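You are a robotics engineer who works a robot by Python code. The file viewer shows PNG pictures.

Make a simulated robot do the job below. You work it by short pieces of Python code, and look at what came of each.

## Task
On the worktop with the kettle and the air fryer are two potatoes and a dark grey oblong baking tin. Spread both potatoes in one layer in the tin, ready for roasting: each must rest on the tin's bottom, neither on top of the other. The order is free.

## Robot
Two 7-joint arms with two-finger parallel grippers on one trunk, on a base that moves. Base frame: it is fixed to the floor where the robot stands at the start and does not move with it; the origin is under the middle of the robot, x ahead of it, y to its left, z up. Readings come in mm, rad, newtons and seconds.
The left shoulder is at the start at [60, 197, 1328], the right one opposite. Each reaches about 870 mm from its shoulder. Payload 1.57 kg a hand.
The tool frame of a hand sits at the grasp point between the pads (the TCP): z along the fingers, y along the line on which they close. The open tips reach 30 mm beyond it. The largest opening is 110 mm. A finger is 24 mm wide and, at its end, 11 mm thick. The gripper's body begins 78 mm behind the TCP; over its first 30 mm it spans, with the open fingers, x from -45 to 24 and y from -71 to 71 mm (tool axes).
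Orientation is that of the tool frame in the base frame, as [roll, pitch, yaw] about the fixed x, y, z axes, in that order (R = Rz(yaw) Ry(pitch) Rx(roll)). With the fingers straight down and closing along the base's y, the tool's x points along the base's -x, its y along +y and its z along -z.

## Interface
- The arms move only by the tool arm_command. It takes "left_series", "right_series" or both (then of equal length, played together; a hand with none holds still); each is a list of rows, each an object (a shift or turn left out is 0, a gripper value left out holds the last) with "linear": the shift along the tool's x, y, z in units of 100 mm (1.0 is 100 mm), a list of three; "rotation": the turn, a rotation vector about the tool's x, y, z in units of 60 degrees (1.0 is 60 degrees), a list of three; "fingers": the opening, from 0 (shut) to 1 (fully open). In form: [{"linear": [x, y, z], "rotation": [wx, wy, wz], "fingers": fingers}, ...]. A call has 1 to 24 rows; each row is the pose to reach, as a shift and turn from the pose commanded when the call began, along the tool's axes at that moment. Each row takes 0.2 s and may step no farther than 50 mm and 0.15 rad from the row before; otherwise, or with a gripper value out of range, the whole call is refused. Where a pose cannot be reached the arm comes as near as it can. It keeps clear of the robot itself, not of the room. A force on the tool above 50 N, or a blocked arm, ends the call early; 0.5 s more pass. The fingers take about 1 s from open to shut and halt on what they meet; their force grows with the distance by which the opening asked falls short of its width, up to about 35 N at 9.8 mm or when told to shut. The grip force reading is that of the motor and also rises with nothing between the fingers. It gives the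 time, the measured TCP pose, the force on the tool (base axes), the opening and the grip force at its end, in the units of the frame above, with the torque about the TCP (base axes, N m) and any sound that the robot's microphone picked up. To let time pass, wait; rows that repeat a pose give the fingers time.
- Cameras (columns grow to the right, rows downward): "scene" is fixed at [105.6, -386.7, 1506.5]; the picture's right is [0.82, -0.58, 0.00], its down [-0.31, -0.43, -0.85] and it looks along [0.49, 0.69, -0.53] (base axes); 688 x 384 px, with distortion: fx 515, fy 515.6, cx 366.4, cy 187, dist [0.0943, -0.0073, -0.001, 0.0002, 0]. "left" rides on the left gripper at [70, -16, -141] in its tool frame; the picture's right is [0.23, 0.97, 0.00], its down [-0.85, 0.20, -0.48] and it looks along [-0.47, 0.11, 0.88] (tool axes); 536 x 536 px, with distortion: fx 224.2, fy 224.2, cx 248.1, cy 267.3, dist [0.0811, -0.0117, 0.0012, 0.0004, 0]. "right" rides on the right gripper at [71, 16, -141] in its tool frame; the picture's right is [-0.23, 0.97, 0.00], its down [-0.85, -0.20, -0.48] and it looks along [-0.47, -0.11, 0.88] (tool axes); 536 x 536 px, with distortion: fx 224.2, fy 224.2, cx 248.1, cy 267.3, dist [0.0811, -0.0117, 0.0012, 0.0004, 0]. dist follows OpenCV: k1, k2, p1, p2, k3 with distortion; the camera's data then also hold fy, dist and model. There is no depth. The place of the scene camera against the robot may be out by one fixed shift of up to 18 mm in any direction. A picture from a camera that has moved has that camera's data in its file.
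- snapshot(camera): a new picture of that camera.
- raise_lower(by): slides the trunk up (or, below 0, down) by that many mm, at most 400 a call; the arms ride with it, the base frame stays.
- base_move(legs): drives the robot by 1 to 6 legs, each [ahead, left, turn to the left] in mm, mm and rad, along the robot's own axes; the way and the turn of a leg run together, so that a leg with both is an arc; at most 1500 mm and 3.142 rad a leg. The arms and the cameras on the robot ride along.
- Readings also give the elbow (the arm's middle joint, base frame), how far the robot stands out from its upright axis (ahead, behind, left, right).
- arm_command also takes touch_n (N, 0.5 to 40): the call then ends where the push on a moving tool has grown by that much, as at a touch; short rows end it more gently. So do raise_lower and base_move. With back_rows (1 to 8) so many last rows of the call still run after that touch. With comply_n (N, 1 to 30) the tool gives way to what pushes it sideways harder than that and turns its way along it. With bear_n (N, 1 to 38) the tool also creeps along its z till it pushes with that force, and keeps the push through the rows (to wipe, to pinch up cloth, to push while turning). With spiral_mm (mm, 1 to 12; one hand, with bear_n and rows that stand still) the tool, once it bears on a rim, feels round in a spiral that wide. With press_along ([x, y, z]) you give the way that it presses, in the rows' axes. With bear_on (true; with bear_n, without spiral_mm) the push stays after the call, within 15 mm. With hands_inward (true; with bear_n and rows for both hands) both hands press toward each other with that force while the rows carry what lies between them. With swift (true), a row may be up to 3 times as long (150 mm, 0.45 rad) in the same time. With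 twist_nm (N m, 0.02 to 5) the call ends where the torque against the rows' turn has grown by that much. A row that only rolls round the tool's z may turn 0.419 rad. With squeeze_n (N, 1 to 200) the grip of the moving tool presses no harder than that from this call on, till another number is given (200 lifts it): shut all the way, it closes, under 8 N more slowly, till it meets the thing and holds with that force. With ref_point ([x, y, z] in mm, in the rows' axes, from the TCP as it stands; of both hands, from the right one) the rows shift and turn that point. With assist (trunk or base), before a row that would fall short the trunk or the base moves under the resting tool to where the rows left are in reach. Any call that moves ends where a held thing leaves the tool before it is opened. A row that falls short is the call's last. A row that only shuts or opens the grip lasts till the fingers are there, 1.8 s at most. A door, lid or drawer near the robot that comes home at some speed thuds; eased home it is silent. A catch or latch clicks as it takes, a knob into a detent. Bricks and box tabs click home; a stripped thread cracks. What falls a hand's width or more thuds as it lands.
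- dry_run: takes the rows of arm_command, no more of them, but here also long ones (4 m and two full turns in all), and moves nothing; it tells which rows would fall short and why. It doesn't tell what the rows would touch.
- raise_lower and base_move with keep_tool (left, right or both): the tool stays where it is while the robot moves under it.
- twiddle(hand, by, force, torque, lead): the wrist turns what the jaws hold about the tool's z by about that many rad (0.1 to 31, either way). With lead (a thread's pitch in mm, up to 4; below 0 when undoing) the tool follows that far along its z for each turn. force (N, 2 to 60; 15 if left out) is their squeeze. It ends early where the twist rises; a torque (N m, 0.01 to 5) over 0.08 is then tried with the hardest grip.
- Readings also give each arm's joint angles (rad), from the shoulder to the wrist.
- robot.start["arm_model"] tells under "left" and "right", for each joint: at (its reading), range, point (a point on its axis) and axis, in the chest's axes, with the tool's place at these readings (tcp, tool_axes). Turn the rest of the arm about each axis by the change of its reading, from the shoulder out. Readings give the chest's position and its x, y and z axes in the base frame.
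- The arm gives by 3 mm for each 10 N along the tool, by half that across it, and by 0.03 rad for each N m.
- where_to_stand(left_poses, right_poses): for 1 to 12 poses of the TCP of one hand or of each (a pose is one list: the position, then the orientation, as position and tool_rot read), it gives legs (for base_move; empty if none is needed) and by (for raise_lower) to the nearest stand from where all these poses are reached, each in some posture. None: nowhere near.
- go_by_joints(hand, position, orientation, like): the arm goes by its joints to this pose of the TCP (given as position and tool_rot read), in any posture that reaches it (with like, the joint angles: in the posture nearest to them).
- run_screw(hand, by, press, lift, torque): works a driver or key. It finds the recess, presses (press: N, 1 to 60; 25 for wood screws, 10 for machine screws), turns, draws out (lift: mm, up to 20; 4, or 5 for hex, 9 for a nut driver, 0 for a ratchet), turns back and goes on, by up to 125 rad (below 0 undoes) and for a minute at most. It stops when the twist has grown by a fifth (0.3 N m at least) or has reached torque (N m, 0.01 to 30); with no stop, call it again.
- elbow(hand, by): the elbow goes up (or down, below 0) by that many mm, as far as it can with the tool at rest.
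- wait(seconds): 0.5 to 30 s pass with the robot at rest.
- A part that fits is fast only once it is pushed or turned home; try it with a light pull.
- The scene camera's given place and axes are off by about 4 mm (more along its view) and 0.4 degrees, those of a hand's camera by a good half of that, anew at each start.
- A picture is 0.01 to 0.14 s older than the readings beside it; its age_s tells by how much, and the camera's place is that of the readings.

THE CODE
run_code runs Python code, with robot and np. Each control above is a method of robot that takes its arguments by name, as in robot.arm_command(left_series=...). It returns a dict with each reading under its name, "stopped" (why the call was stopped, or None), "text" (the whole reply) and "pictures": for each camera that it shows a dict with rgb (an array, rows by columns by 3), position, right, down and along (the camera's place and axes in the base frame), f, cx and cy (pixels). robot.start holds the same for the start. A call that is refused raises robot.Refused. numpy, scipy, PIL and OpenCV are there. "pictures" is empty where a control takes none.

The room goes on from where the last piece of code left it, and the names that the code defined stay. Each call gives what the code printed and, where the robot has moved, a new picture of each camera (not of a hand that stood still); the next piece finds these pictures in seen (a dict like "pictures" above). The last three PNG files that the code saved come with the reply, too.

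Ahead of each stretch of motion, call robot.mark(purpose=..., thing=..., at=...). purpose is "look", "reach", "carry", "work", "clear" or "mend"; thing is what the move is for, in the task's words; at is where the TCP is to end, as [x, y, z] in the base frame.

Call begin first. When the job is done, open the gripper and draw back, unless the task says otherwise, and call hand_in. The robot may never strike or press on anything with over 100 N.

Request:
begin()

```text
The code runs in /workdir/runs/start0.
clock: 0.0
left_position: [432.9, 314.8, 1237.1]
left_tool_rot: [3.141, -0.002, 3.141]
left_ft_force: [-0.8, -0.4, 0.0]
left_torque: [0.02, 0.0, 0.01]
left_grip_width: 109.8
left_grip_force: 0.0
left_joint angles: [0.278, 0.246, -0.03, 1.902, 0.009, 0.993, -0.311]
left_elbow: [166.2, 227.2, 1620.8]
right_position: [380.4, -38.1, 1224.1]
right_tool_rot: [-3.14, -0.002, 3.142]
right_ft_force: [0.8, 0.1, 0.1]
right_torque: [0.0, 0.0, 0.0]
right_grip_width: 109.8
right_grip_force: 0.0
right_joint angles: [-0.113, 0.18, 0.384, 2.053, -0.086, 0.922, 0.543]
right_elbow: [146.5, -172.7, 1630.0]
trunk travel left (down, up): [-823.0, 167.0]
robot x, y, heading: [1.5, 0.4, 0.001]
stands out: [483.0, 290.0, 385.0, 270.0]
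chest position: [0.5, 0.5, 1327.4]
chest axes: [[1.0, 0.0, -0.0018], [0.0, 1.0, -0.0008], [0.0018, 0.0008, 1.0]]
at 0 s; pictures: scene, right, left
```

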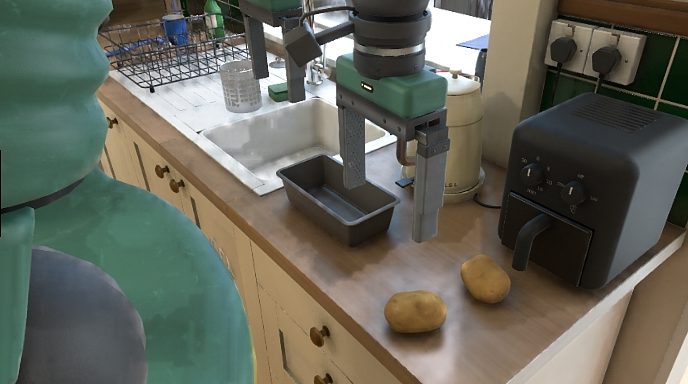

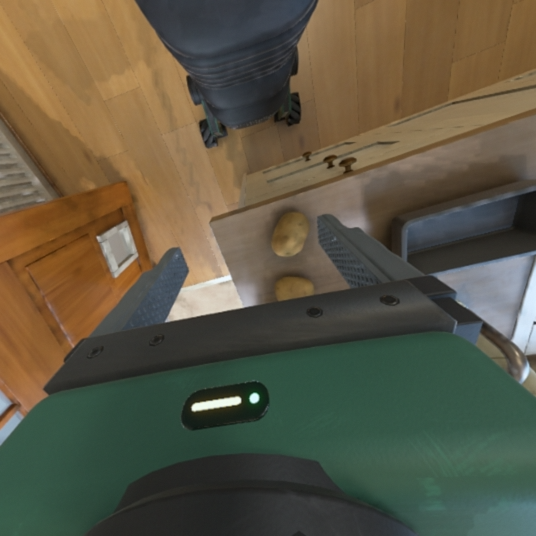

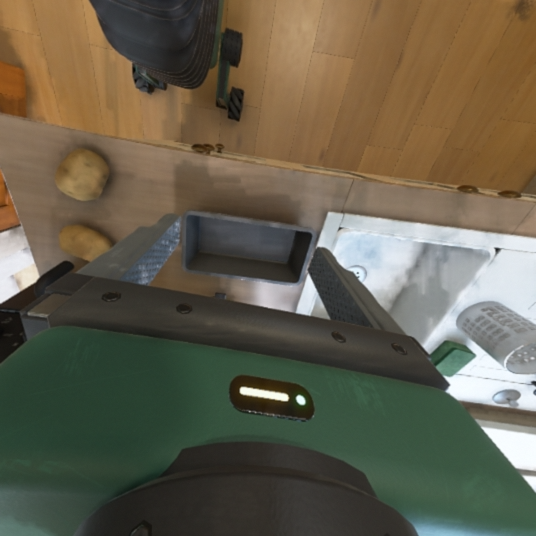

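```python
import cv2, json
from PIL import Image
P=robot.start['pictures']
for k,p in P.items():
    print(k,{a:b for a,b in p.items() if a!='rgb'})
    Image.fromarray(p['rgb']).save(f'{k}0.png')
def crop(p,box,s,name):
    im=Image.fromarray(p['rgb']).crop(box)
    im=im.resize((im.width*s,im.height*s),Image.BICUBIC); im.save(name)
crop(P['scene'],(250,130,550,360),4,'a.png')
crop(P['right'],(230,160,536,330),4,'b.png')
crop(P['left'],(30,120,340,310),4,'c.png')
print(robot.start.keys())
print(robot.start['arm_model'])
```

```text
scene {'position': array([ 105.6, -386.7, 1506.5]), 'right': array([ 0.8163, -0.5776,  0.    ]), 'down': array([-0.3054, -0.4316, -0.8488]), 'along': array([ 0.4903,  0.6929, -0.5287]), 'f': 515.0, 'cx': 366.4, 'cy': 187.0, 'fy': 515.6, 'dist': array([ 0.0943, -0.0073, -0.001 ,  0.0002,  0.    ]), 'model': 'radial', 'age_s': 0.028}
right {'position': array([ 308.6,  -18.9, 1367.2]), 'right': array([ 0.2278,  0.9737, -0.0012]), 'down': array([ 0.8553, -0.1996,  0.4783]), 'along': array([ 0.4655, -0.11  , -0.8782]), 'f': 224.2, 'cx': 248.1, 'cy': 267.3, 'fy': 224.2, 'dist': array([ 0.0811, -0.0117,  0.0012,  0.0004,  0.    ]), 'model': 'radial', 'age_s': 0.052}
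left {'position': array([ 362.4,  296.6, 1377.3]), 'right': array([-0.2262,  0.9741, -0.0017]), 'down': array([0.8556, 0.1996, 0.4776]), 'along': array([ 0.4655,  0.1066, -0.8787]), 'f': 224.2, 'cx': 248.1, 'cy': 267.3, 'fy': 224.2, 'dist': array([ 0.0811, -0.0117,  0.0012,  0.0004,  0.    ]), 'model': 'radial', 'age_s': 0.022}
dict_keys(['stopped', 'text', 'clock', 'left_position', 'left_tool_rot', 'left_ft_force', 'left_torque', 'left_grip_width', 'left_grip_force', 'left_joint angles', 'left_elbow', 'right_position', 'right_tool_rot', 'right_ft_force', 'right_torque', 'right_grip_width', 'right_grip_force', 'right_joint angles', 'right_elbow', 'trunk travel left (down, up)', 'robot x, y, heading', 'stands out', 'chest position', 'chest axes', 'pictures', 'arm_model'])
{'left': {'at': [0.27786, 0.24592, -0.02932, 1.90223, 0.00873, 0.99274, -0.31102], 'range': [[-2.25147, 2.25147], [-0.31416, 2.70526], [-2.56563, 2.56563], [0.03491, 2.56563], [-2.86234, 2.86234], [-2.00713, 2.00713], [-3.00197, 3.00197]], 'point': [[57.8, 196.2, -98.8], [57.7, 196.1, 1.2], [79.3, 202.2, 91.7], [162.7, 227.0, 294.1], [260.2, 258.0, 270.0], [428.3, 312.1, 155.5], [428.4, 312.1, 85.5]], 'axis': [[-0.0018, -0.0008, 1.0], [-0.2742, 0.9617, 0.0003], [-0.2324, -0.066, -0.9704], [-0.3015, 0.9534, 0.0074], [-0.7987, -0.2568, 0.5442], [-0.3061, 0.952, 0.0], [-0.0025, -0.0008, 1.0]], 'slides': [False, False, False, False, False, False, False], 'tcp': [428.9, 312.3, -87.5], 'tool_axes': [[-1.0, 0.0, -0.0025], [0.0, 1.0, 0.0008], [0.0025, 0.0008, -1.0]]}, 'right': {'at': [-0.11362, 0.18047, 0.3838, 2.05286, -0.08517, 0.92223, 0.54315], 'range': [[-2.25147, 2.25147], [-0.31416, 2.70526], [-2.56563, 2.56563], [0.03491, 2.56563], [-2.86234, 2.86234], [-2.00713, 2.00713], [-3.00197, 3.00197]], 'point':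 [[57.8, -198.2, -99.1], [57.7, -198.3, 0.9], [74.1, -196.5, 92.6], [143.2, -175.4, 300.7], [230.7, -126.1, 269.4], [374.5, -39.4, 142.7], [374.7, -39.3, 72.7]], 'axis': [[0.0018, 0.0008, -1.0], [-0.1134, 0.9936, 0.0006], [0.1766, 0.0195, 0.9841], [-0.4712, 0.8795, 0.0671], [0.6838, 0.4123, -0.6021], [-0.5169, 0.8561, -0.0008], [0.0026, 0.0006, -1.0]], 'slides': [False, False, False, False, False, False, False], 'tcp': [375.1, -39.2, -100.3], 'tool_axes': [[-1.0, 0.0, -0.0026], [0.0, 1.0, 0.0006], [0.0026, 0.0006, -1.0]]}}
at 0 s; pictures: a.png, b.png, c.png
```

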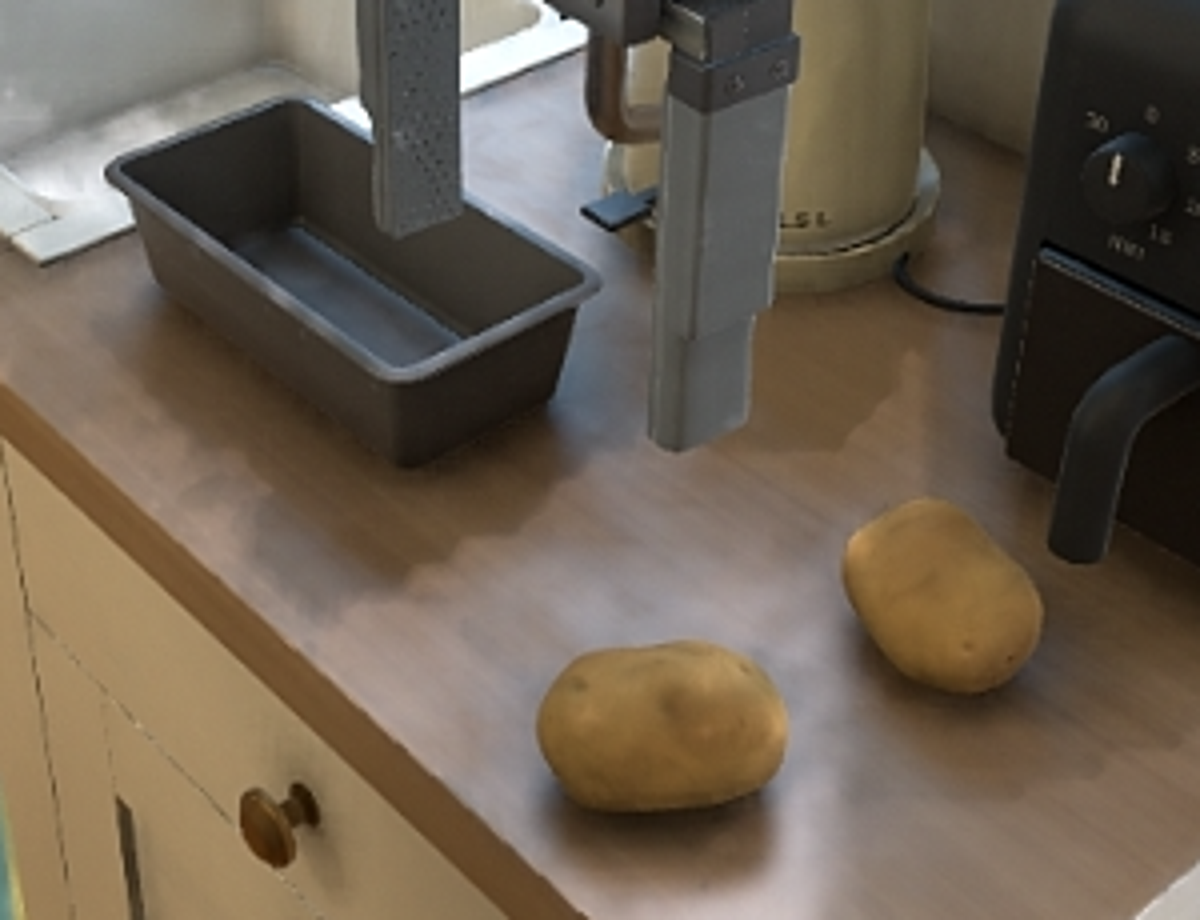

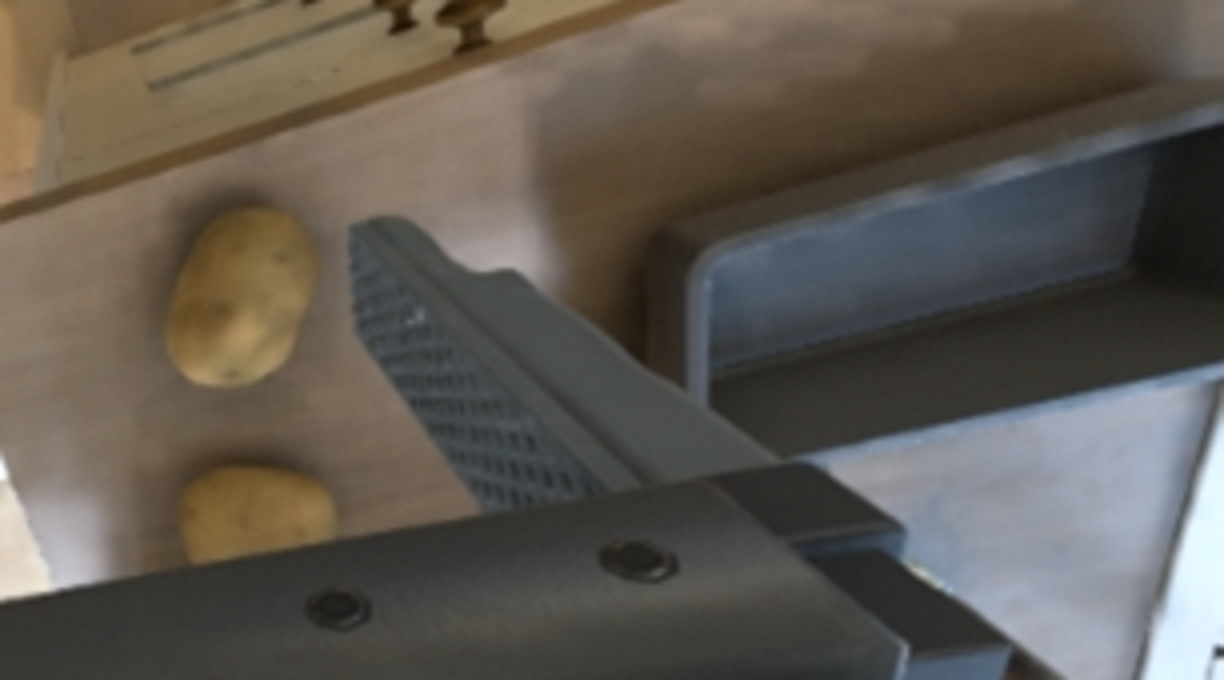

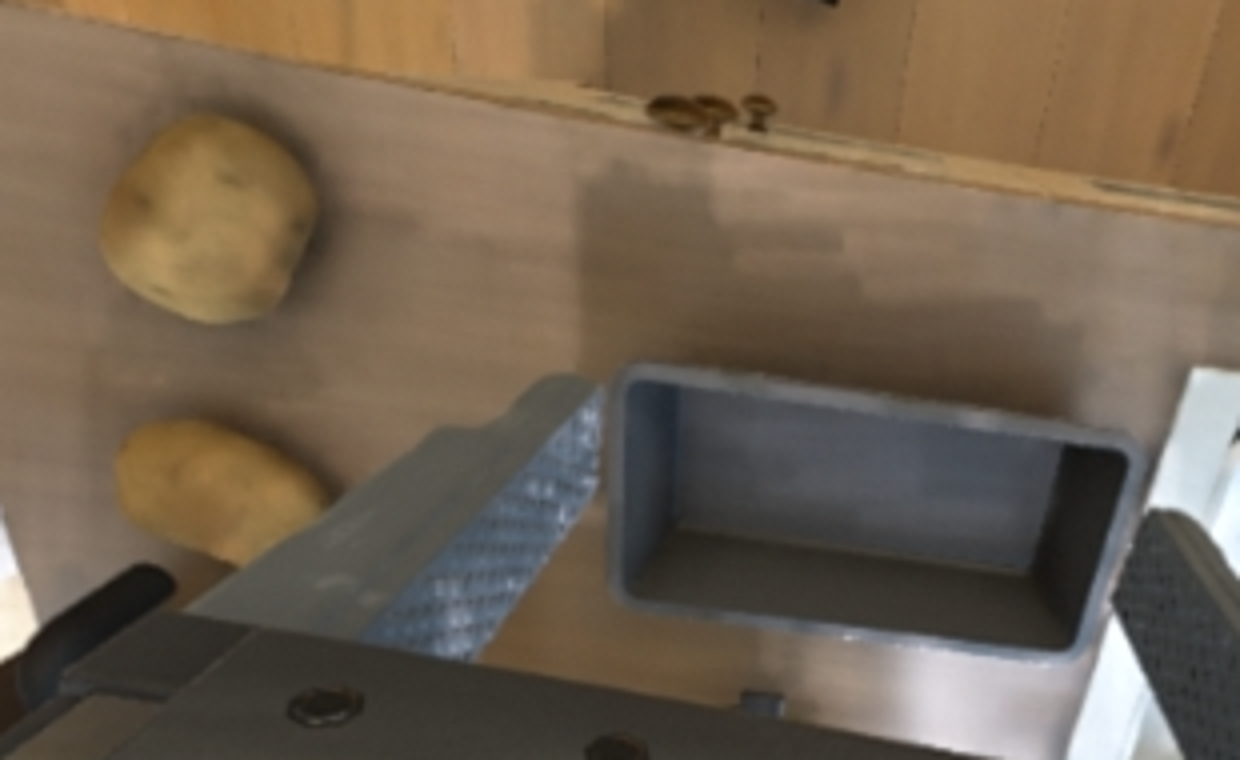

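```python
def K(p): return np.array([[p['f'],0,p['cx']],[0,p.get('fy',p['f']),p['cy']],[0,0,1.]])
def ray(p,uv):
    x,y=cv2.undistortPoints(np.array([[uv]],float),K(p),np.array(p['dist'])).ravel()
    d=np.array(p['right'])*x+np.array(p['down'])*y+np.array(p['along'])
    return np.array(p['position'],float),d/np.linalg.norm(d)
def proj(p,X):
    X=np.atleast_2d(X).astype(float)-p['position']
    C=np.stack([X@p['right'],X@p['down'],X@p['along']],1)
    return cv2.projectPoints(C,np.zeros(3),np.zeros(3),K(p),np.array(p['dist']))[0].reshape(-1,2)
def tri(obs):
    A=np.zeros((3,3));b=np.zeros(3);rs=[ray(p,uv) for p,uv in obs]
    for o,d in rs:
        M=np.eye(3)-np.outer(d,d);A+=M;b+=M@o
    X=np.linalg.solve(A,b)
    return X.round(1),[round(float(np.linalg.norm(np.cross(X-o,d))),1) for o,d in rs]
def onz(p,uv,z):
    o,d=ray(p,uv);return (o+d*(z-o[2])/d[2]).round(1)
S=lambda u,v:(P['scene'],(250+u/4-.5,130+v/4-.5))
R_=lambda u,v:(P['right'],(230+u/4-.5,160+v/4-.5))
L=lambda u,v:(P['left'],(30+u/4-.5,120+v/4-.5))
print('rim nr',tri([S(392,383),L(620,364),R_(693,254)]))
print('rim nl',tri([S(103,172),L(1144,438)]))
print('rim fl',tri([S(295,95),L(1080,664)]))
print('rim fr',tri([S(602,282),L(612,600)]))
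print('bot fl',tri([S(298,222),L(1032,572),R_(1132,268)]))
print('potA',tri([S(662,727),L(210,218),R_(242,297)]))
print('potB',tri([S(942,595),L(225,495),R_(258,520)]))
print('sink corner',tri([S(42,264),L(1192,368)]))
print('kettle lever',tri([S(582,210),L(783,692)]),tri([S(610,227),L(742,692)]))
print('fryer handle',tri([S(1078,555),L(155,580)]))
```

```text
rim nr (array([487.4, 210.1, 986.2]), [2.7, 2.2, 2.4])
rim nl (array([467.7, 443.2, 987.4]), [2.6, 2.6])
rim fl (array([588.1, 456.3, 987.7]), [1.6, 1.6])
rim fr (array([605.5, 218. , 989.1]), [3.0, 3.0])
bot fl (array([572.1, 435.2, 924.3]), [3.2, 2.0, 1.2])
potA (array([480.7,  25.6, 942.7]), [4.5, 2.4, 2.1])
potB (array([616.6,  15.8, 942.4]), [5.8, 3.1, 2.7])
sink corner (array([444.1, 476.6, 924.6]), [1.7, 1.7])
kettle lever (array([665.4, 310.8, 958.5]), [5.3, 5.3]) (array([667.4, 288.5, 960.1]), [3.6, 3.6])
fryer handle (array([664.1, -10.7, 959.9]), [3.8, 3.8])
at 0 s; pictures: none, as the robot has not moved
```

```python
from scipy.optimize import least_squares
from scipy.spatial.transform import Rotation as Rot
def seg(p,seed,box):
    rgb=p['rgb'].astype(np.uint8)
    s=4
    x0,y0,x1,y1=box
    im=cv2.resize(rgb[y0:y1,x0:x1],None,fx=s,fy=s,interpolation=cv2.INTER_CUBIC)
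    hsv=cv2.cvtColor(im,cv2.COLOR_RGB2HSV)
    return im,hsv
outA={'scene':[S(*a)[1] for a in [(537,730),(548,690),(580,657),(630,646),(690,640),(745,657),(778,692),(788,735),(772,778),(730,800),(670,810),(610,811),(570,797),(545,765)]],
'left':[L(*a)[1] for a in [(102,228),(113,185),(145,147),(180,120),(210,114),(255,128),(295,160),(317,205),(305,250),(285,297),(255,318),(210,323),(160,305),(118,270)]],
'right':[R_(*a)[1] for a in [(167,330),(178,280),(200,238),(228,212),(262,207),(298,220),(317,260),(308,310),(290,355),(262,380),(225,387),(190,377)]]}
outB={'scene':[S(*a)[1] for a in [(843,570),(852,538),(885,513),(925,498),(960,509),(1000,549),(1033,585),(1043,620),(1030,660),(1000,685),(965,693),(920,681),(880,647),(855,610)]],
'left':[L(*a)[1] for a in [(116,475),(125,442),(155,422),(200,421),(250,440),(295,465),(325,495),(235,564),(185,545),(140,520)]],
'right':[R_(*a)[1] for a in [(183,520),(190,487),(220,467),(265,467),(310,478),(333,505),(335,530),(188,552)]]}
def ell_res(q,obs,zt=None):
    c=q[:3];ax=q[3:6];Rm=Rot.from_euler('z',q[6]).as_matrix()
    r=[]
    for p,pts in obs:
        for uv in pts:
            o,d=ray(p,uv)
            o2=(Rm.T@(o-c))/ax;d2=(Rm.T@d)/ax;d2/=np.linalg.norm(d2)
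            v=o2-d2*(o2@d2);n=np.linalg.norm(v)
            r.append((n-1)*np.linalg.norm(v/n*ax))
    if zt is not None: r.append((c[2]-ax[2]-zt)*1)
    return np.array(r)
# scene shift from tin corners
for nm,out,q0 in (('A',outA,[481,26,945,45,30,25,-.5]),('B',outB,[617,16,945,45,30,25,1.3])):
    def f(q):
        sc=dict(P['scene']);sc['position']=P['scene']['position']+q[7:10]
        return np.r_[ell_res(q[:7],[(sc,out['scene']),(P['left'],out['left']),(P['right'],out['right'])]),q[7:10]*.15]
    s=least_squares(f,q0+[0,0,0]);print(nm,s.x.round(2),np.std(s.fun))
crop(P['scene'],(440,80,688,320),4,'a.png')
crop(P['left'],(0,200,160,380),6,'b.png')
```

```text
A [ 4.8214e+02  2.5870e+01  9.3834e+02  4.7950e+01  3.3950e+01  3.0170e+01
 -5.2000e-01 -6.3200e+00 -2.7600e+00 -5.5000e-01] 1.141449958998275
B [615.45  15.67 938.87  45.32  33.77  28.75   1.27  -1.43   3.65 -11.27] 1.3377870724438155
at 0 s; pictures: a.png, b.png
```

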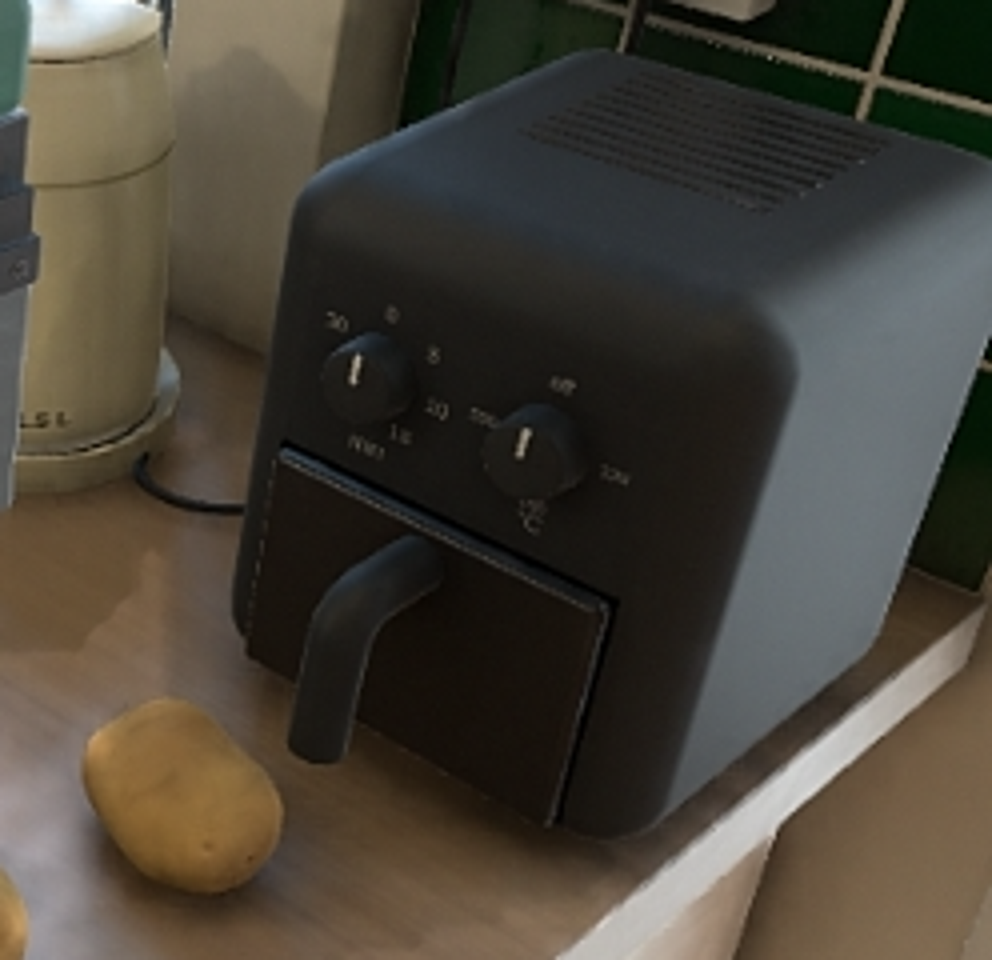

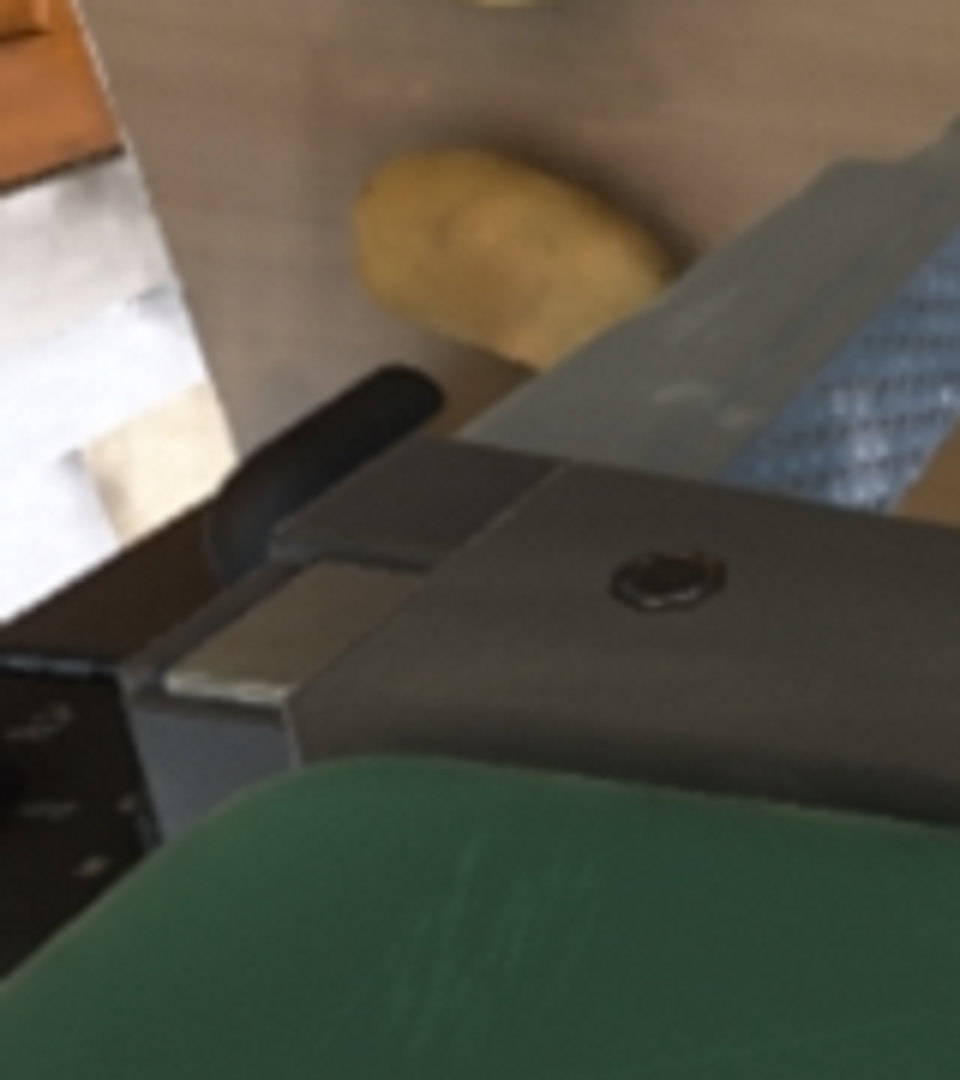

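```python
def cropg(p,box,s,name,g=0.6):
    a=(255*(p['rgb']/255.)**g).astype(np.uint8)
    im=Image.fromarray(a).crop(box)
    im=im.resize((im.width*s,im.height*s),Image.BICUBIC); im.save(name)
cropg(P['scene'],(270,145,410,255),8,'a.png')
cropg(P['left'],(175,200,325,295),8,'b.png')
cropg(P['right'],(380,170,536,290),8,'c.png')
```

```text
at 0 s; pictures: a.png, b.png, c.png
```

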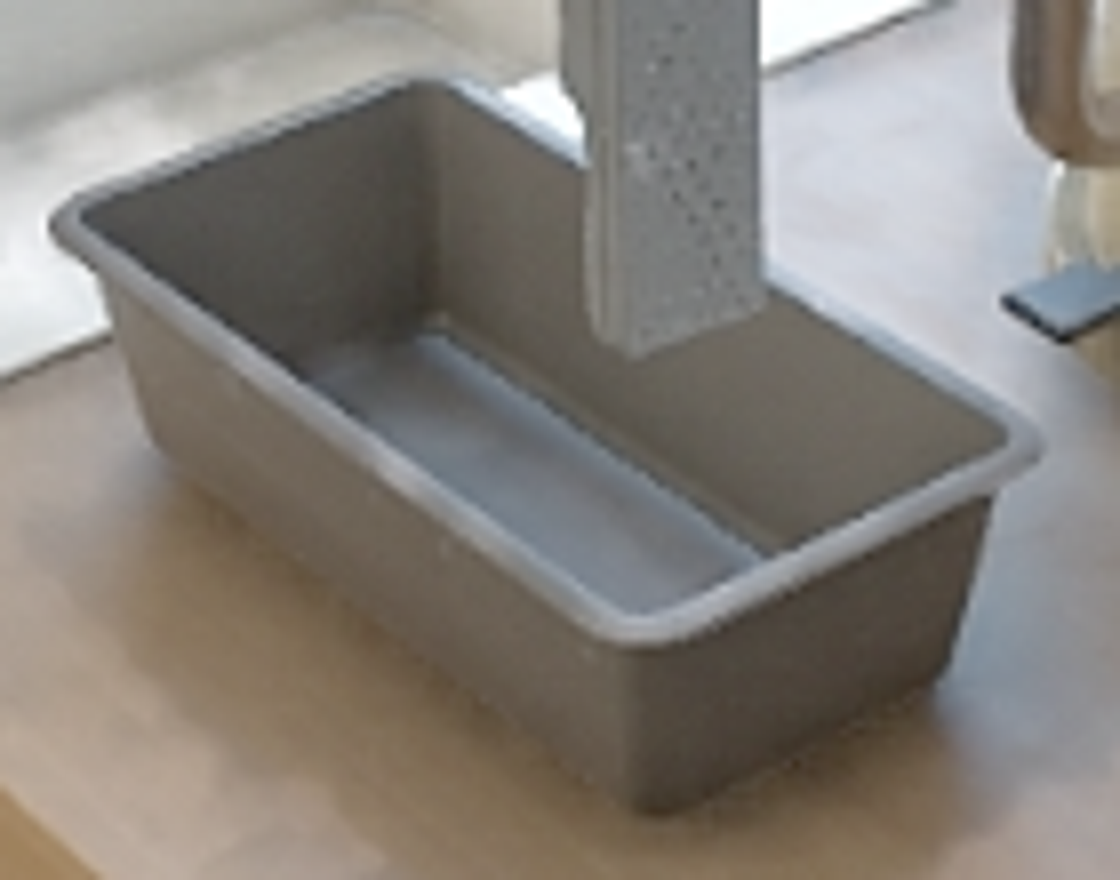

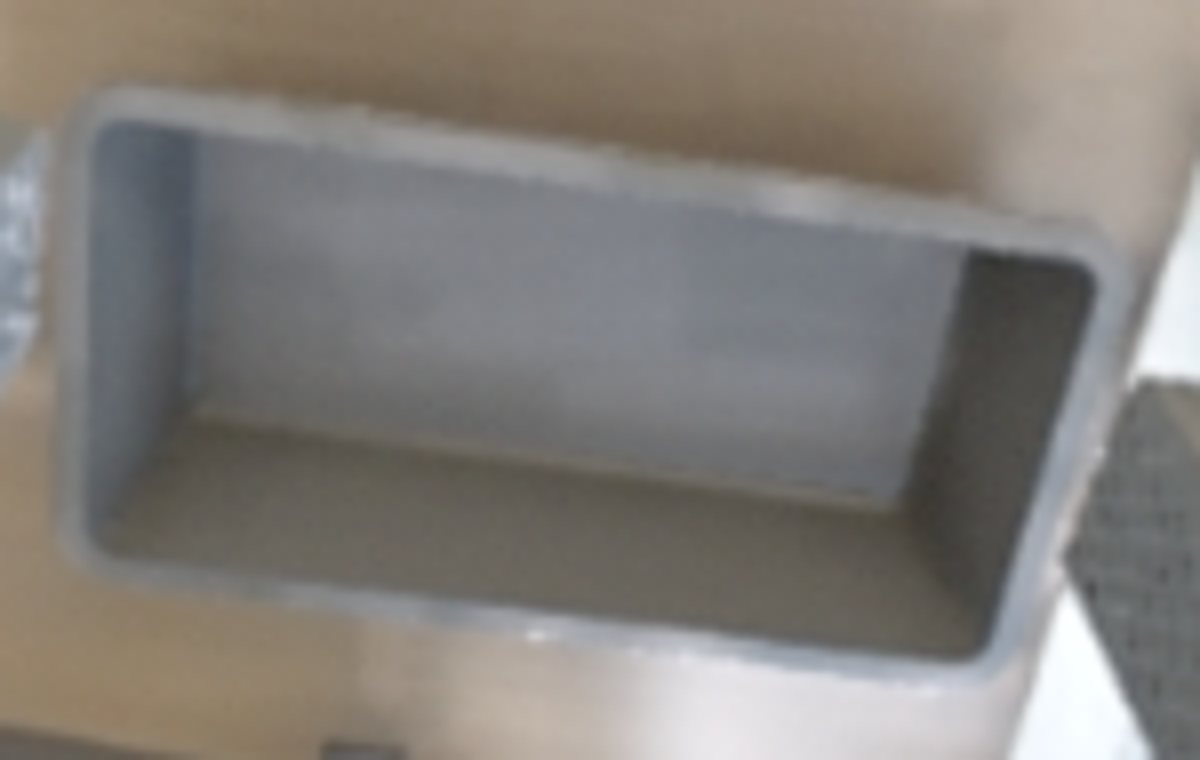

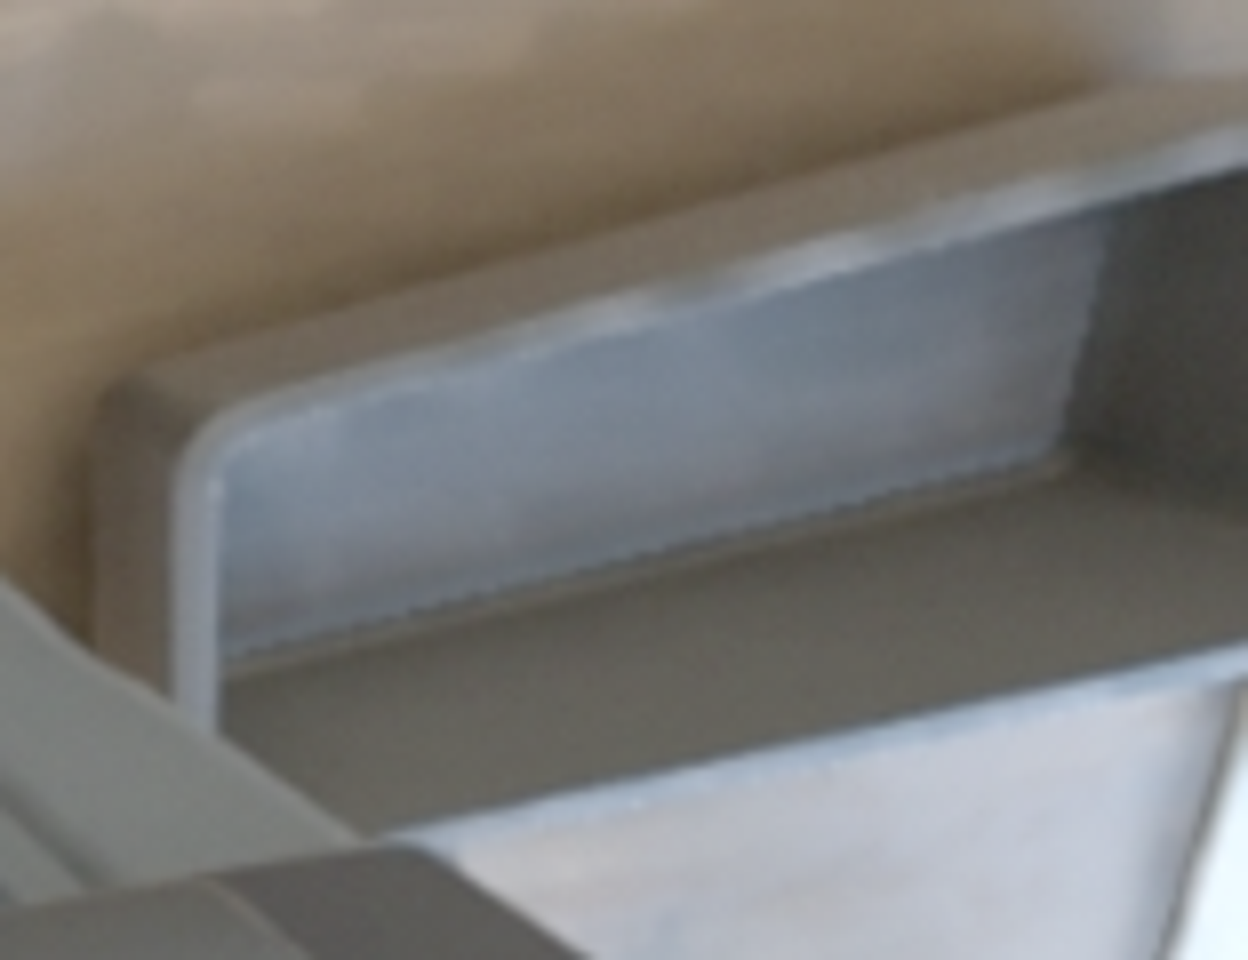

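```python
s8=lambda u,v:(270+u/8-.5,145+v/8-.5)
l8=lambda u,v:(175+u/8-.5,200+v/8-.5)
r8=lambda u,v:(380+u/8-.5,170+v/8-.5)
# edges: level, side ('n' near -w,'f' far +w,'r' -l,'l' +l)
E=[('scene','top','n',[s8(130,262),s8(350,418),s8(580,590)]),('scene','top','l',[s8(130,197),s8(370,98)]),('scene','top','f',[s8(490,110),s8(800,302),s8(980,412)]),('scene','top','r',[s8(700,592),s8(960,465)]),
('scene','bot','f',[s8(460,345),s8(740,545)]),('scene','bot','l',[s8(340,358),s8(410,335)]),
('left','top','n',[l8(200,130),l8(600,190),l8(1000,248)]),('left','top','l',[l8(1085,320),l8(1003,610)]),('left','top','f',[l8(180,567),l8(550,610),l8(900,655)]),('left','top','r',[l8(92,180),l8(88,500)]),
('left','bot','f',[l8(240,415),l8(850,497)]),('left','bot','l',[l8(960,270),l8(908,470)]),('left','bot','r',[l8(203,160),l8(195,380)]),
('right','top','n',[r8(300,425),r8(700,312),r8(1200,176)]),('right','top','f',[r8(450,820),r8(1200,648)]),('right','top','r',[r8(222,520),r8(218,700)]),
('right','bot','f',[r8(260,652),r8(1000,465)]),('right','bot','l',[r8(1102,250),r8(1068,410)]),
('right','out','n',[r8(200,350),r8(1000,115)]),('right','out','r',[r8(92,450),r8(92,600)]),
('scene','out','r',[s8(720,792),s8(900,703)]),('scene','out','n',[s8(220,500),s8(570,765)])]
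def camadj(p,d):
    c=dict(p);Rm=Rot.from_rotvec(d[3:6]*np.pi/180).as_matrix()
    c['position']=p['position']+d[:3]
    for k in('right','down','along'):c[k]=Rm@p[k]
    return c
def tin_line(t,lev,side):
    cx,cy,a,zt,zb,Wt,Lt,Wb,Lb=t
    ew=np.array([np.cos(a),np.sin(a),0]);el=np.array([-np.sin(a),np.cos(a),0])
    z,W,Ln={'top':(zt,Wt,Lt),'bot':(zb,Wb,Lb),'out':(zb-1,Wb+6,Lb+6)}[lev]
    c=np.array([cx,cy,z])
    return {'n':(c-ew*W/2,el),'f':(c+ew*W/2,el),'r':(c-el*Ln/2,ew),'l':(c+el*Ln/2,ew)}[side]
def tin_res(t,E,C):
    r=[]
    for cam,lev,side,pts in E:
        q,e=tin_line(t,lev,side)
        for uv in pts:
            o,d=ray(C[cam],uv);n=np.cross(d,e);r.append((q-o)@n/np.linalg.norm(n))
    return np.array(r)
def F(x):
    C={'scene':camadj(P['scene'],x[0:6]),'left':camadj(P['left'],x[6:12]),'right':camadj(P['right'],x[12:18])}
    t=x[18:27]
    return np.r_[tin_res(t,E,C),ell_res(x[27:34],[(C[k],outA[k]) for k in C],t[4]-2)*.5,ell_res(x[34:41],[(C[k],outB[k]) for k in C],t[4]-2)*.5,x[:3]/9,x[3:6]/.4,x[6:9]/2.2,x[9:12]/.25,x[12:15]/2.2,x[15:18]/.25]
x0=np.r_[np.zeros(18),537,332,.08,987,922,110,228,90,200,482,26,940,47,33,28,-.5,615,16,940,45,33,28,1.3]
sol=least_squares(F,x0);np.set_printoptions(suppress=True,precision=2,linewidth=150)
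x=sol.x;print(x[:18].reshape(3,6));print('tin',x[18:27],x[20]);print('A',x[27:34]);print('B',x[34:41]);print(np.std(sol.fun));print(sol.fun[:50])
C={'scene':camadj(P['scene'],x[0:6]),'left':camadj(P['left'],x[6:12]),'right':camadj(P['right'],x[12:18])}
sf=lambda u,v:(C['scene'],(440+u/4-.5,80+v/4-.5))
lf=lambda u,v:(C['left'],(u/6-.5,200+v/6-.5))
print('handle bottom',tri([sf(318,750),lf(408,392)]),'handle bend',tri([sf(335,610),lf(235,520)]))
zc=x[22]-2
print('fryer base',onz(*sf(248,655),zc+8),onz(*sf(550,825),zc+8),onz(*sf(640,835),zc+4),onz(*sf(870,655),zc+4))
def onx(p,uv,X):
    o,d=ray(p,uv);return (o+d*(X-o[0])/d[0]).round(1)
for X in (700,715,730):print(X,onx(*sf(425,555),X),onx(*sf(355,370),X),onx(*sf(523,443),X),onx(*sf(520,250),X))
```

```text
[[ 2.85  3.97 -6.14  0.11  0.39 -0.07]
 [-0.03 -0.47  1.61 -0.15  0.05 -0.02]
 [-0.14  0.23 -1.25 -0.08 -0.07  0.05]]
tin [536.85 330.82   0.08 986.58 920.41 110.6  227.13  85.15 201.82] 0.08380267330348987
A [480.73  25.12 942.58  47.61  34.33  26.49  -0.53]
B [613.99  15.18 943.42  45.4   34.51  26.83   1.23]
0.6725738338623645
[ 0.16 -0.11  1.13 -1.9  -0.29 -0.64 -0.08 -0.07  0.45  0.3  -0.25  1.87  1.44 -0.2   0.61  0.28 -0.19  0.46  1.53 -0.19  0.7   0.62 -0.16 -0.3
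 -0.72 -1.03 -0.85 -0.88 -0.43 -0.23 -0.65 -0.29 -0.8  -0.56  0.06  0.53  0.2   0.07  0.33 -0.24  0.58  0.31  0.86 -0.13 -0.74  1.13 -0.09 -0.42
 -0.97 -0.79]
handle bottom (array([659.8, -11.2, 962.1]), [0.2, 0.2]) handle bend (array([ 660.9,   -8.6, 1031.5]), [3.8, 3.8])
fryer base [720.9  73.4 926.4] [734.9 -68.  926.4] [762.8 -88.9 922.4] [942.9 -77.1 922.4]
700 [ 700.   -13.2 1039.6] [ 700.    31.5 1099.6] [ 700.   -40.7 1103.9] [ 700.   -23.  1172.6]
715 [ 715.    -3.8 1027.9] [ 715.    42.  1089.4] [ 715.   -32.  1093.8] [ 715.   -13.9 1164.2]
730 [ 730.     5.6 1016.2] [ 730.    52.5 1079.2] [ 730.   -23.3 1083.8] [ 730.    -4.8 1155.9]
at 0 s; pictures: none, as the robot has not moved
```

```python
from scipy.spatial.transform import Slerp
from scipy.interpolate import PchipInterpolator
tin=x[18:27].copy();qA=x[27:34].copy();qB=x[34:41].copy()
print('kettle handle',tri([(C['scene'],(402,159)),(C['right'],(521,374))]))
print('door',onz(C['right'],(125,182),0),onz(C['right'],(152,268),0))
state=dict(robot.start)
def pose(h,st=None):
    st=st or state
    return np.array(st[h+'_position'],float),Rot.from_euler('xyz',st[h+'_tool_rot'])
def ori(a,t=0):
    # a: heading of closing axis; t: lean of fingers toward -tool x
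    y=np.array([np.cos(a),np.sin(a),0]);f=np.array([np.sin(a),-np.cos(a),0])
    z=f*np.sin(t)+np.array([0,0,-np.cos(t)])
    return Rot.from_matrix(np.stack([np.cross(y,z),y,z],1))
def rows_from(h,Ps,Rs,Fs=None,base=None):
    p0,R0=base or pose(h);out=[]
    for i,(p,Rr) in enumerate(zip(Ps,Rs)):
        r={'linear':(R0.inv().apply(p-p0)/100).tolist(),'rotation':((R0.inv()*Rr).as_rotvec()/(np.pi/3)).tolist()}
        if Fs is not None and Fs[i] is not None:r['fingers']=float(Fs[i])
        out.append(r)
    return out
def ease(n):
    u=np.arange(1,n+1)/n
    return .35*u+.65*(.5-.5*np.cos(np.pi*u))
def bez(ctrl,m=400):
    from scipy.interpolate import BSpline
    ctrl=np.array(ctrl,float);k=min(2,len(ctrl)-1)
    kn=np.r_[[0]*k,np.linspace(0,1,len(ctrl)-k+1),[1]*k]
    return BSpline(kn,ctrl,k)(np.linspace(0,1,m))
def path(h,ctrl,R1,n,rot_span=(0,1),base=None):
    p0,R0=base or pose(h)
    c=bez([p0]+list(ctrl));s=np.r_[0,np.cumsum(np.linalg.norm(np.diff(c,axis=0),axis=1))];s/=s[-1]
    u=ease(n);Ps=np.stack([np.interp(u,s,c[:,i]) for i in range(3)],1)
    w=np.clip((u-rot_span[0])/(rot_span[1]-rot_span[0]),0,1)
    Rs=Slerp([0,1],Rot.concatenate([R0,R1]))(w)
    st=np.linalg.norm(np.diff(np.vstack([p0,Ps]),axis=0),axis=1).max()
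    print(h,'max step',round(st,1),round(np.diff(np.r_[0,w]).max()*(R0.inv()*R1).magnitude(),3))
    return Ps,[Rs[i] for i in range(n)]
RB=ori(qB[6],np.radians(16));zB=RB.apply([0,0,1])
gB=qB[:3]-16*zB;preB=gB-85*zB
print(gB,preB)
PsL,RsL=path('left',[[530,110,1170],preB],RB,15)
rl=rows_from('left',PsL,RsL)
pr,Rr0=pose('right')
PsR,RsR=path('right',[[350,-300,1224]],Rot.from_euler('z',-.5)*Rr0,10)
rr=rows_from('right',PsR,RsR);rr+= [rr[-1]]*5
print(robot.dry_run(left_series=rl,right_series=rr)['text'])
ew=np.array([np.cos(tin[2]),np.sin(tin[2]),0]);el=np.array([-np.sin(tin[2]),np.cos(tin[2]),0]);tc=np.array([tin[0],tin[1],0])
def pl(p,Rr):return list(p)+list(Rr.as_euler('xyz'))
print(robot.where_to_stand(left_poses=[pl(gB,RB),pl(tc+42*el+[0,0,960],ori(tin[2]+np.pi/2,np.radians(16))),pl(qA[:3]+[0,0,17],ori(qA[6]+np.pi/2)),pl(tc-55*el+[0,0,960],ori(tin[2]+.85))])['text'])
```

```text
kettle handle (array([ 510. ,  122.7, 1197.8]), [48.9, 48.9])
door [ 346.9 -740.3    0. ] [ 890.8 -835.5    0. ]
[609.83  16.65 958.8 ] [ 587.75   24.5  1040.51]
left max step 35.5 0.04
right max step 35.7 0.068
every row is in reach
legs: [[0.0, 0.0, -0.262]]
by: 0.0
at 0 s; pictures: scene
```

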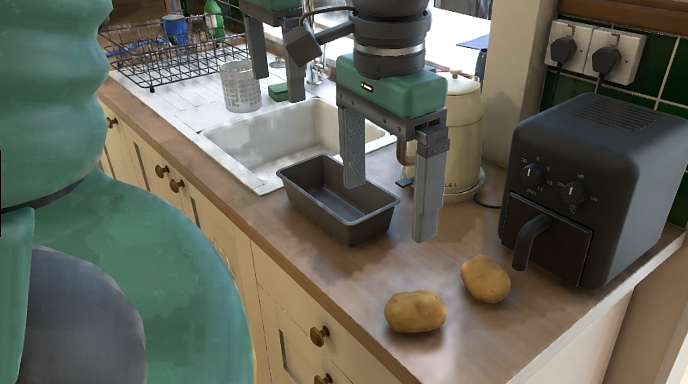

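```python
def ony(p,uv,Y):
    o,d=ray(p,uv);return (o+d*(Y-o[1])/d[1]).round(1)
print(ony(C['right'],(521,374),300),ony(C['right'],(485,328),300),ony(C['scene'],(399,155),300))
tests=[(gB,RB),(tc+42*el+[0,0,960],ori(tin[2]+np.pi/2,np.radians(16))),(qA[:3]+[0,0,17],ori(qA[6]+np.pi/2)),(tc-55*el+[0,0,960],ori(tin[2]+.85))]
print(robot.dry_run(left_series=rows_from('left',[t[0] for t in tests],[t[1] for t in tests]),right_series=[rr[-1]]*4)['text'])
```

```text
[ 700.2  300.  1124.3] [ 669.7  300.  1062.8] [ 666.4  300.  1022.2]
every row is in reach
at 0 s; pictures: scene
```

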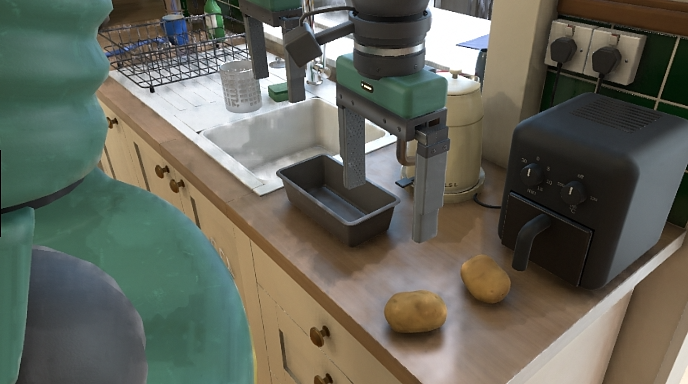

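```python
robot.mark(purpose='reach',thing='potato (the one by the air fryer)',at=gB.tolist())
state=robot.arm_command(left_series=rl,right_series=rr)
print(state['text'])
```

```text
clock: 4.3
left_position: [587.6, 23.3, 1042.6]
left_tool_rot: [3.14, 0.282, 2.804]
left_ft_force: [-0.5, -0.6, 0.2]
left_torque: [-0.02, 0.03, -0.02]
left_grip_width: 109.8
left_grip_force: 0.0
left_joint angles: [-0.267, 0.89, 0.07, 1.574, -0.12, 0.394, 0.07]
left_elbow: [312.8, 125.7, 1494.8]
right_position: [348.1, -302.0, 1226.4]
right_tool_rot: [3.137, 0.002, 2.641]
right_ft_force: [-1.0, 0.2, -0.9]
right_torque: [0.02, 0.03, -0.01]
right_grip_width: 109.8
right_grip_force: 0.0
right_joint angles: [0.328, 0.012, -0.024, 2.238, 0.005, 0.89, 0.145]
right_elbow: [94.0, -212.4, 1639.4]
left joints allow a turn about the tool's z of: [3.84, -1.571]
right joints allow a turn about the tool's z of: [2.793, -3.142]
trunk travel left (down, up): [-823.0, 167.0]
robot x, y, heading: [1.5, 0.4, 0.001]
stands out: [627.0, 290.0, 279.0, 371.0]
chest position: [2.1, -0.4, 1327.2]
chest axes: [[1.0, 0.0, -0.0018], [0.0, 1.0, 0.0008], [0.0018, -0.0008, 1.0]]
at 4 s; pictures: scene, right, left
```

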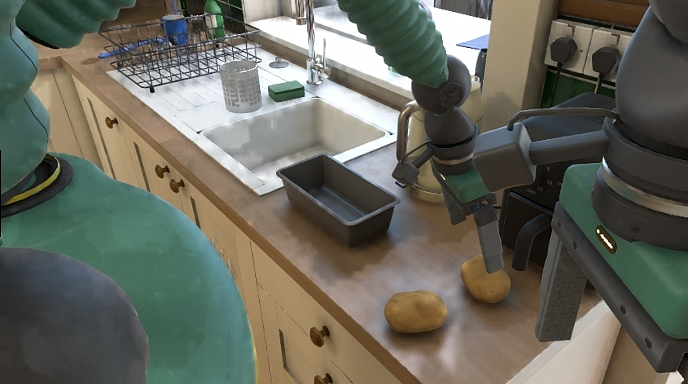

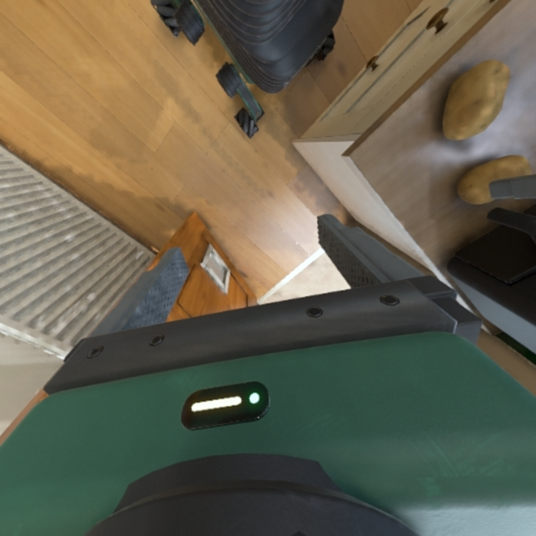

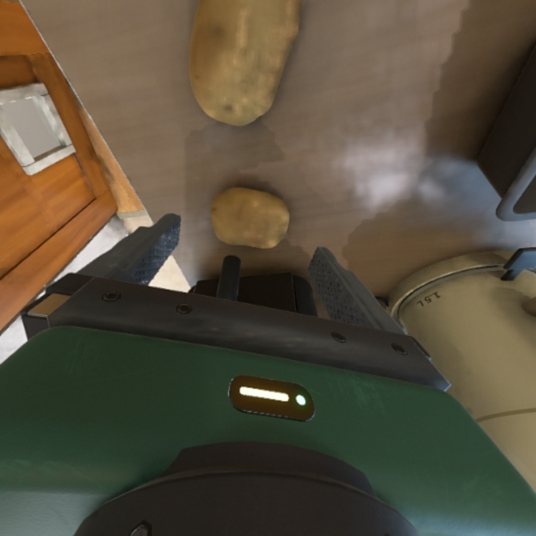

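```python
P1={k:dict(v) for k,v in seen.items()}
def ellpts(q,n=30):
    u,v=np.meshgrid(np.linspace(0,2*np.pi,2*n),np.linspace(-np.pi/2,np.pi/2,n))
    X=np.stack([np.cos(u)*np.cos(v),np.sin(u)*np.cos(v),np.sin(v)],-1).reshape(-1,3)*q[3:6]
    return Rot.from_euler('z',q[6]).apply(X)+q[:3]
def over(p,box,s,name,sets=(),g=.8):
    a=(255*(p['rgb']/255.)**g).astype(np.uint8)[box[1]:box[3],box[0]:box[2]]
    a=cv2.resize(a,None,fx=s,fy=s,interpolation=cv2.INTER_CUBIC)
    for X in sets:
        uv=((proj(p,X)+.5-box[:2])*s).astype(np.int32)
        cv2.polylines(a,[cv2.convexHull(uv)],True,(255,0,0),1)
    Image.fromarray(a).save(name)
C1={'scene':camadj(P1['scene'],x[0:6]),'left':camadj(P1['left'],x[6:12]),'right':camadj(P1['right'],x[12:18])}
over(C1['left'],(150,0,350,300),4,'a.png',[ellpts(qA),ellpts(qB)])
over(C1['right'],(420,45,536,245),6,'b.png',[ellpts(qA),ellpts(qB)])
over(C1['scene'],(370,180,560,345),6,'c.png',[ellpts(qA),ellpts(qB)])
```

```text
at 4 s; pictures: a.png, b.png, c.png
```

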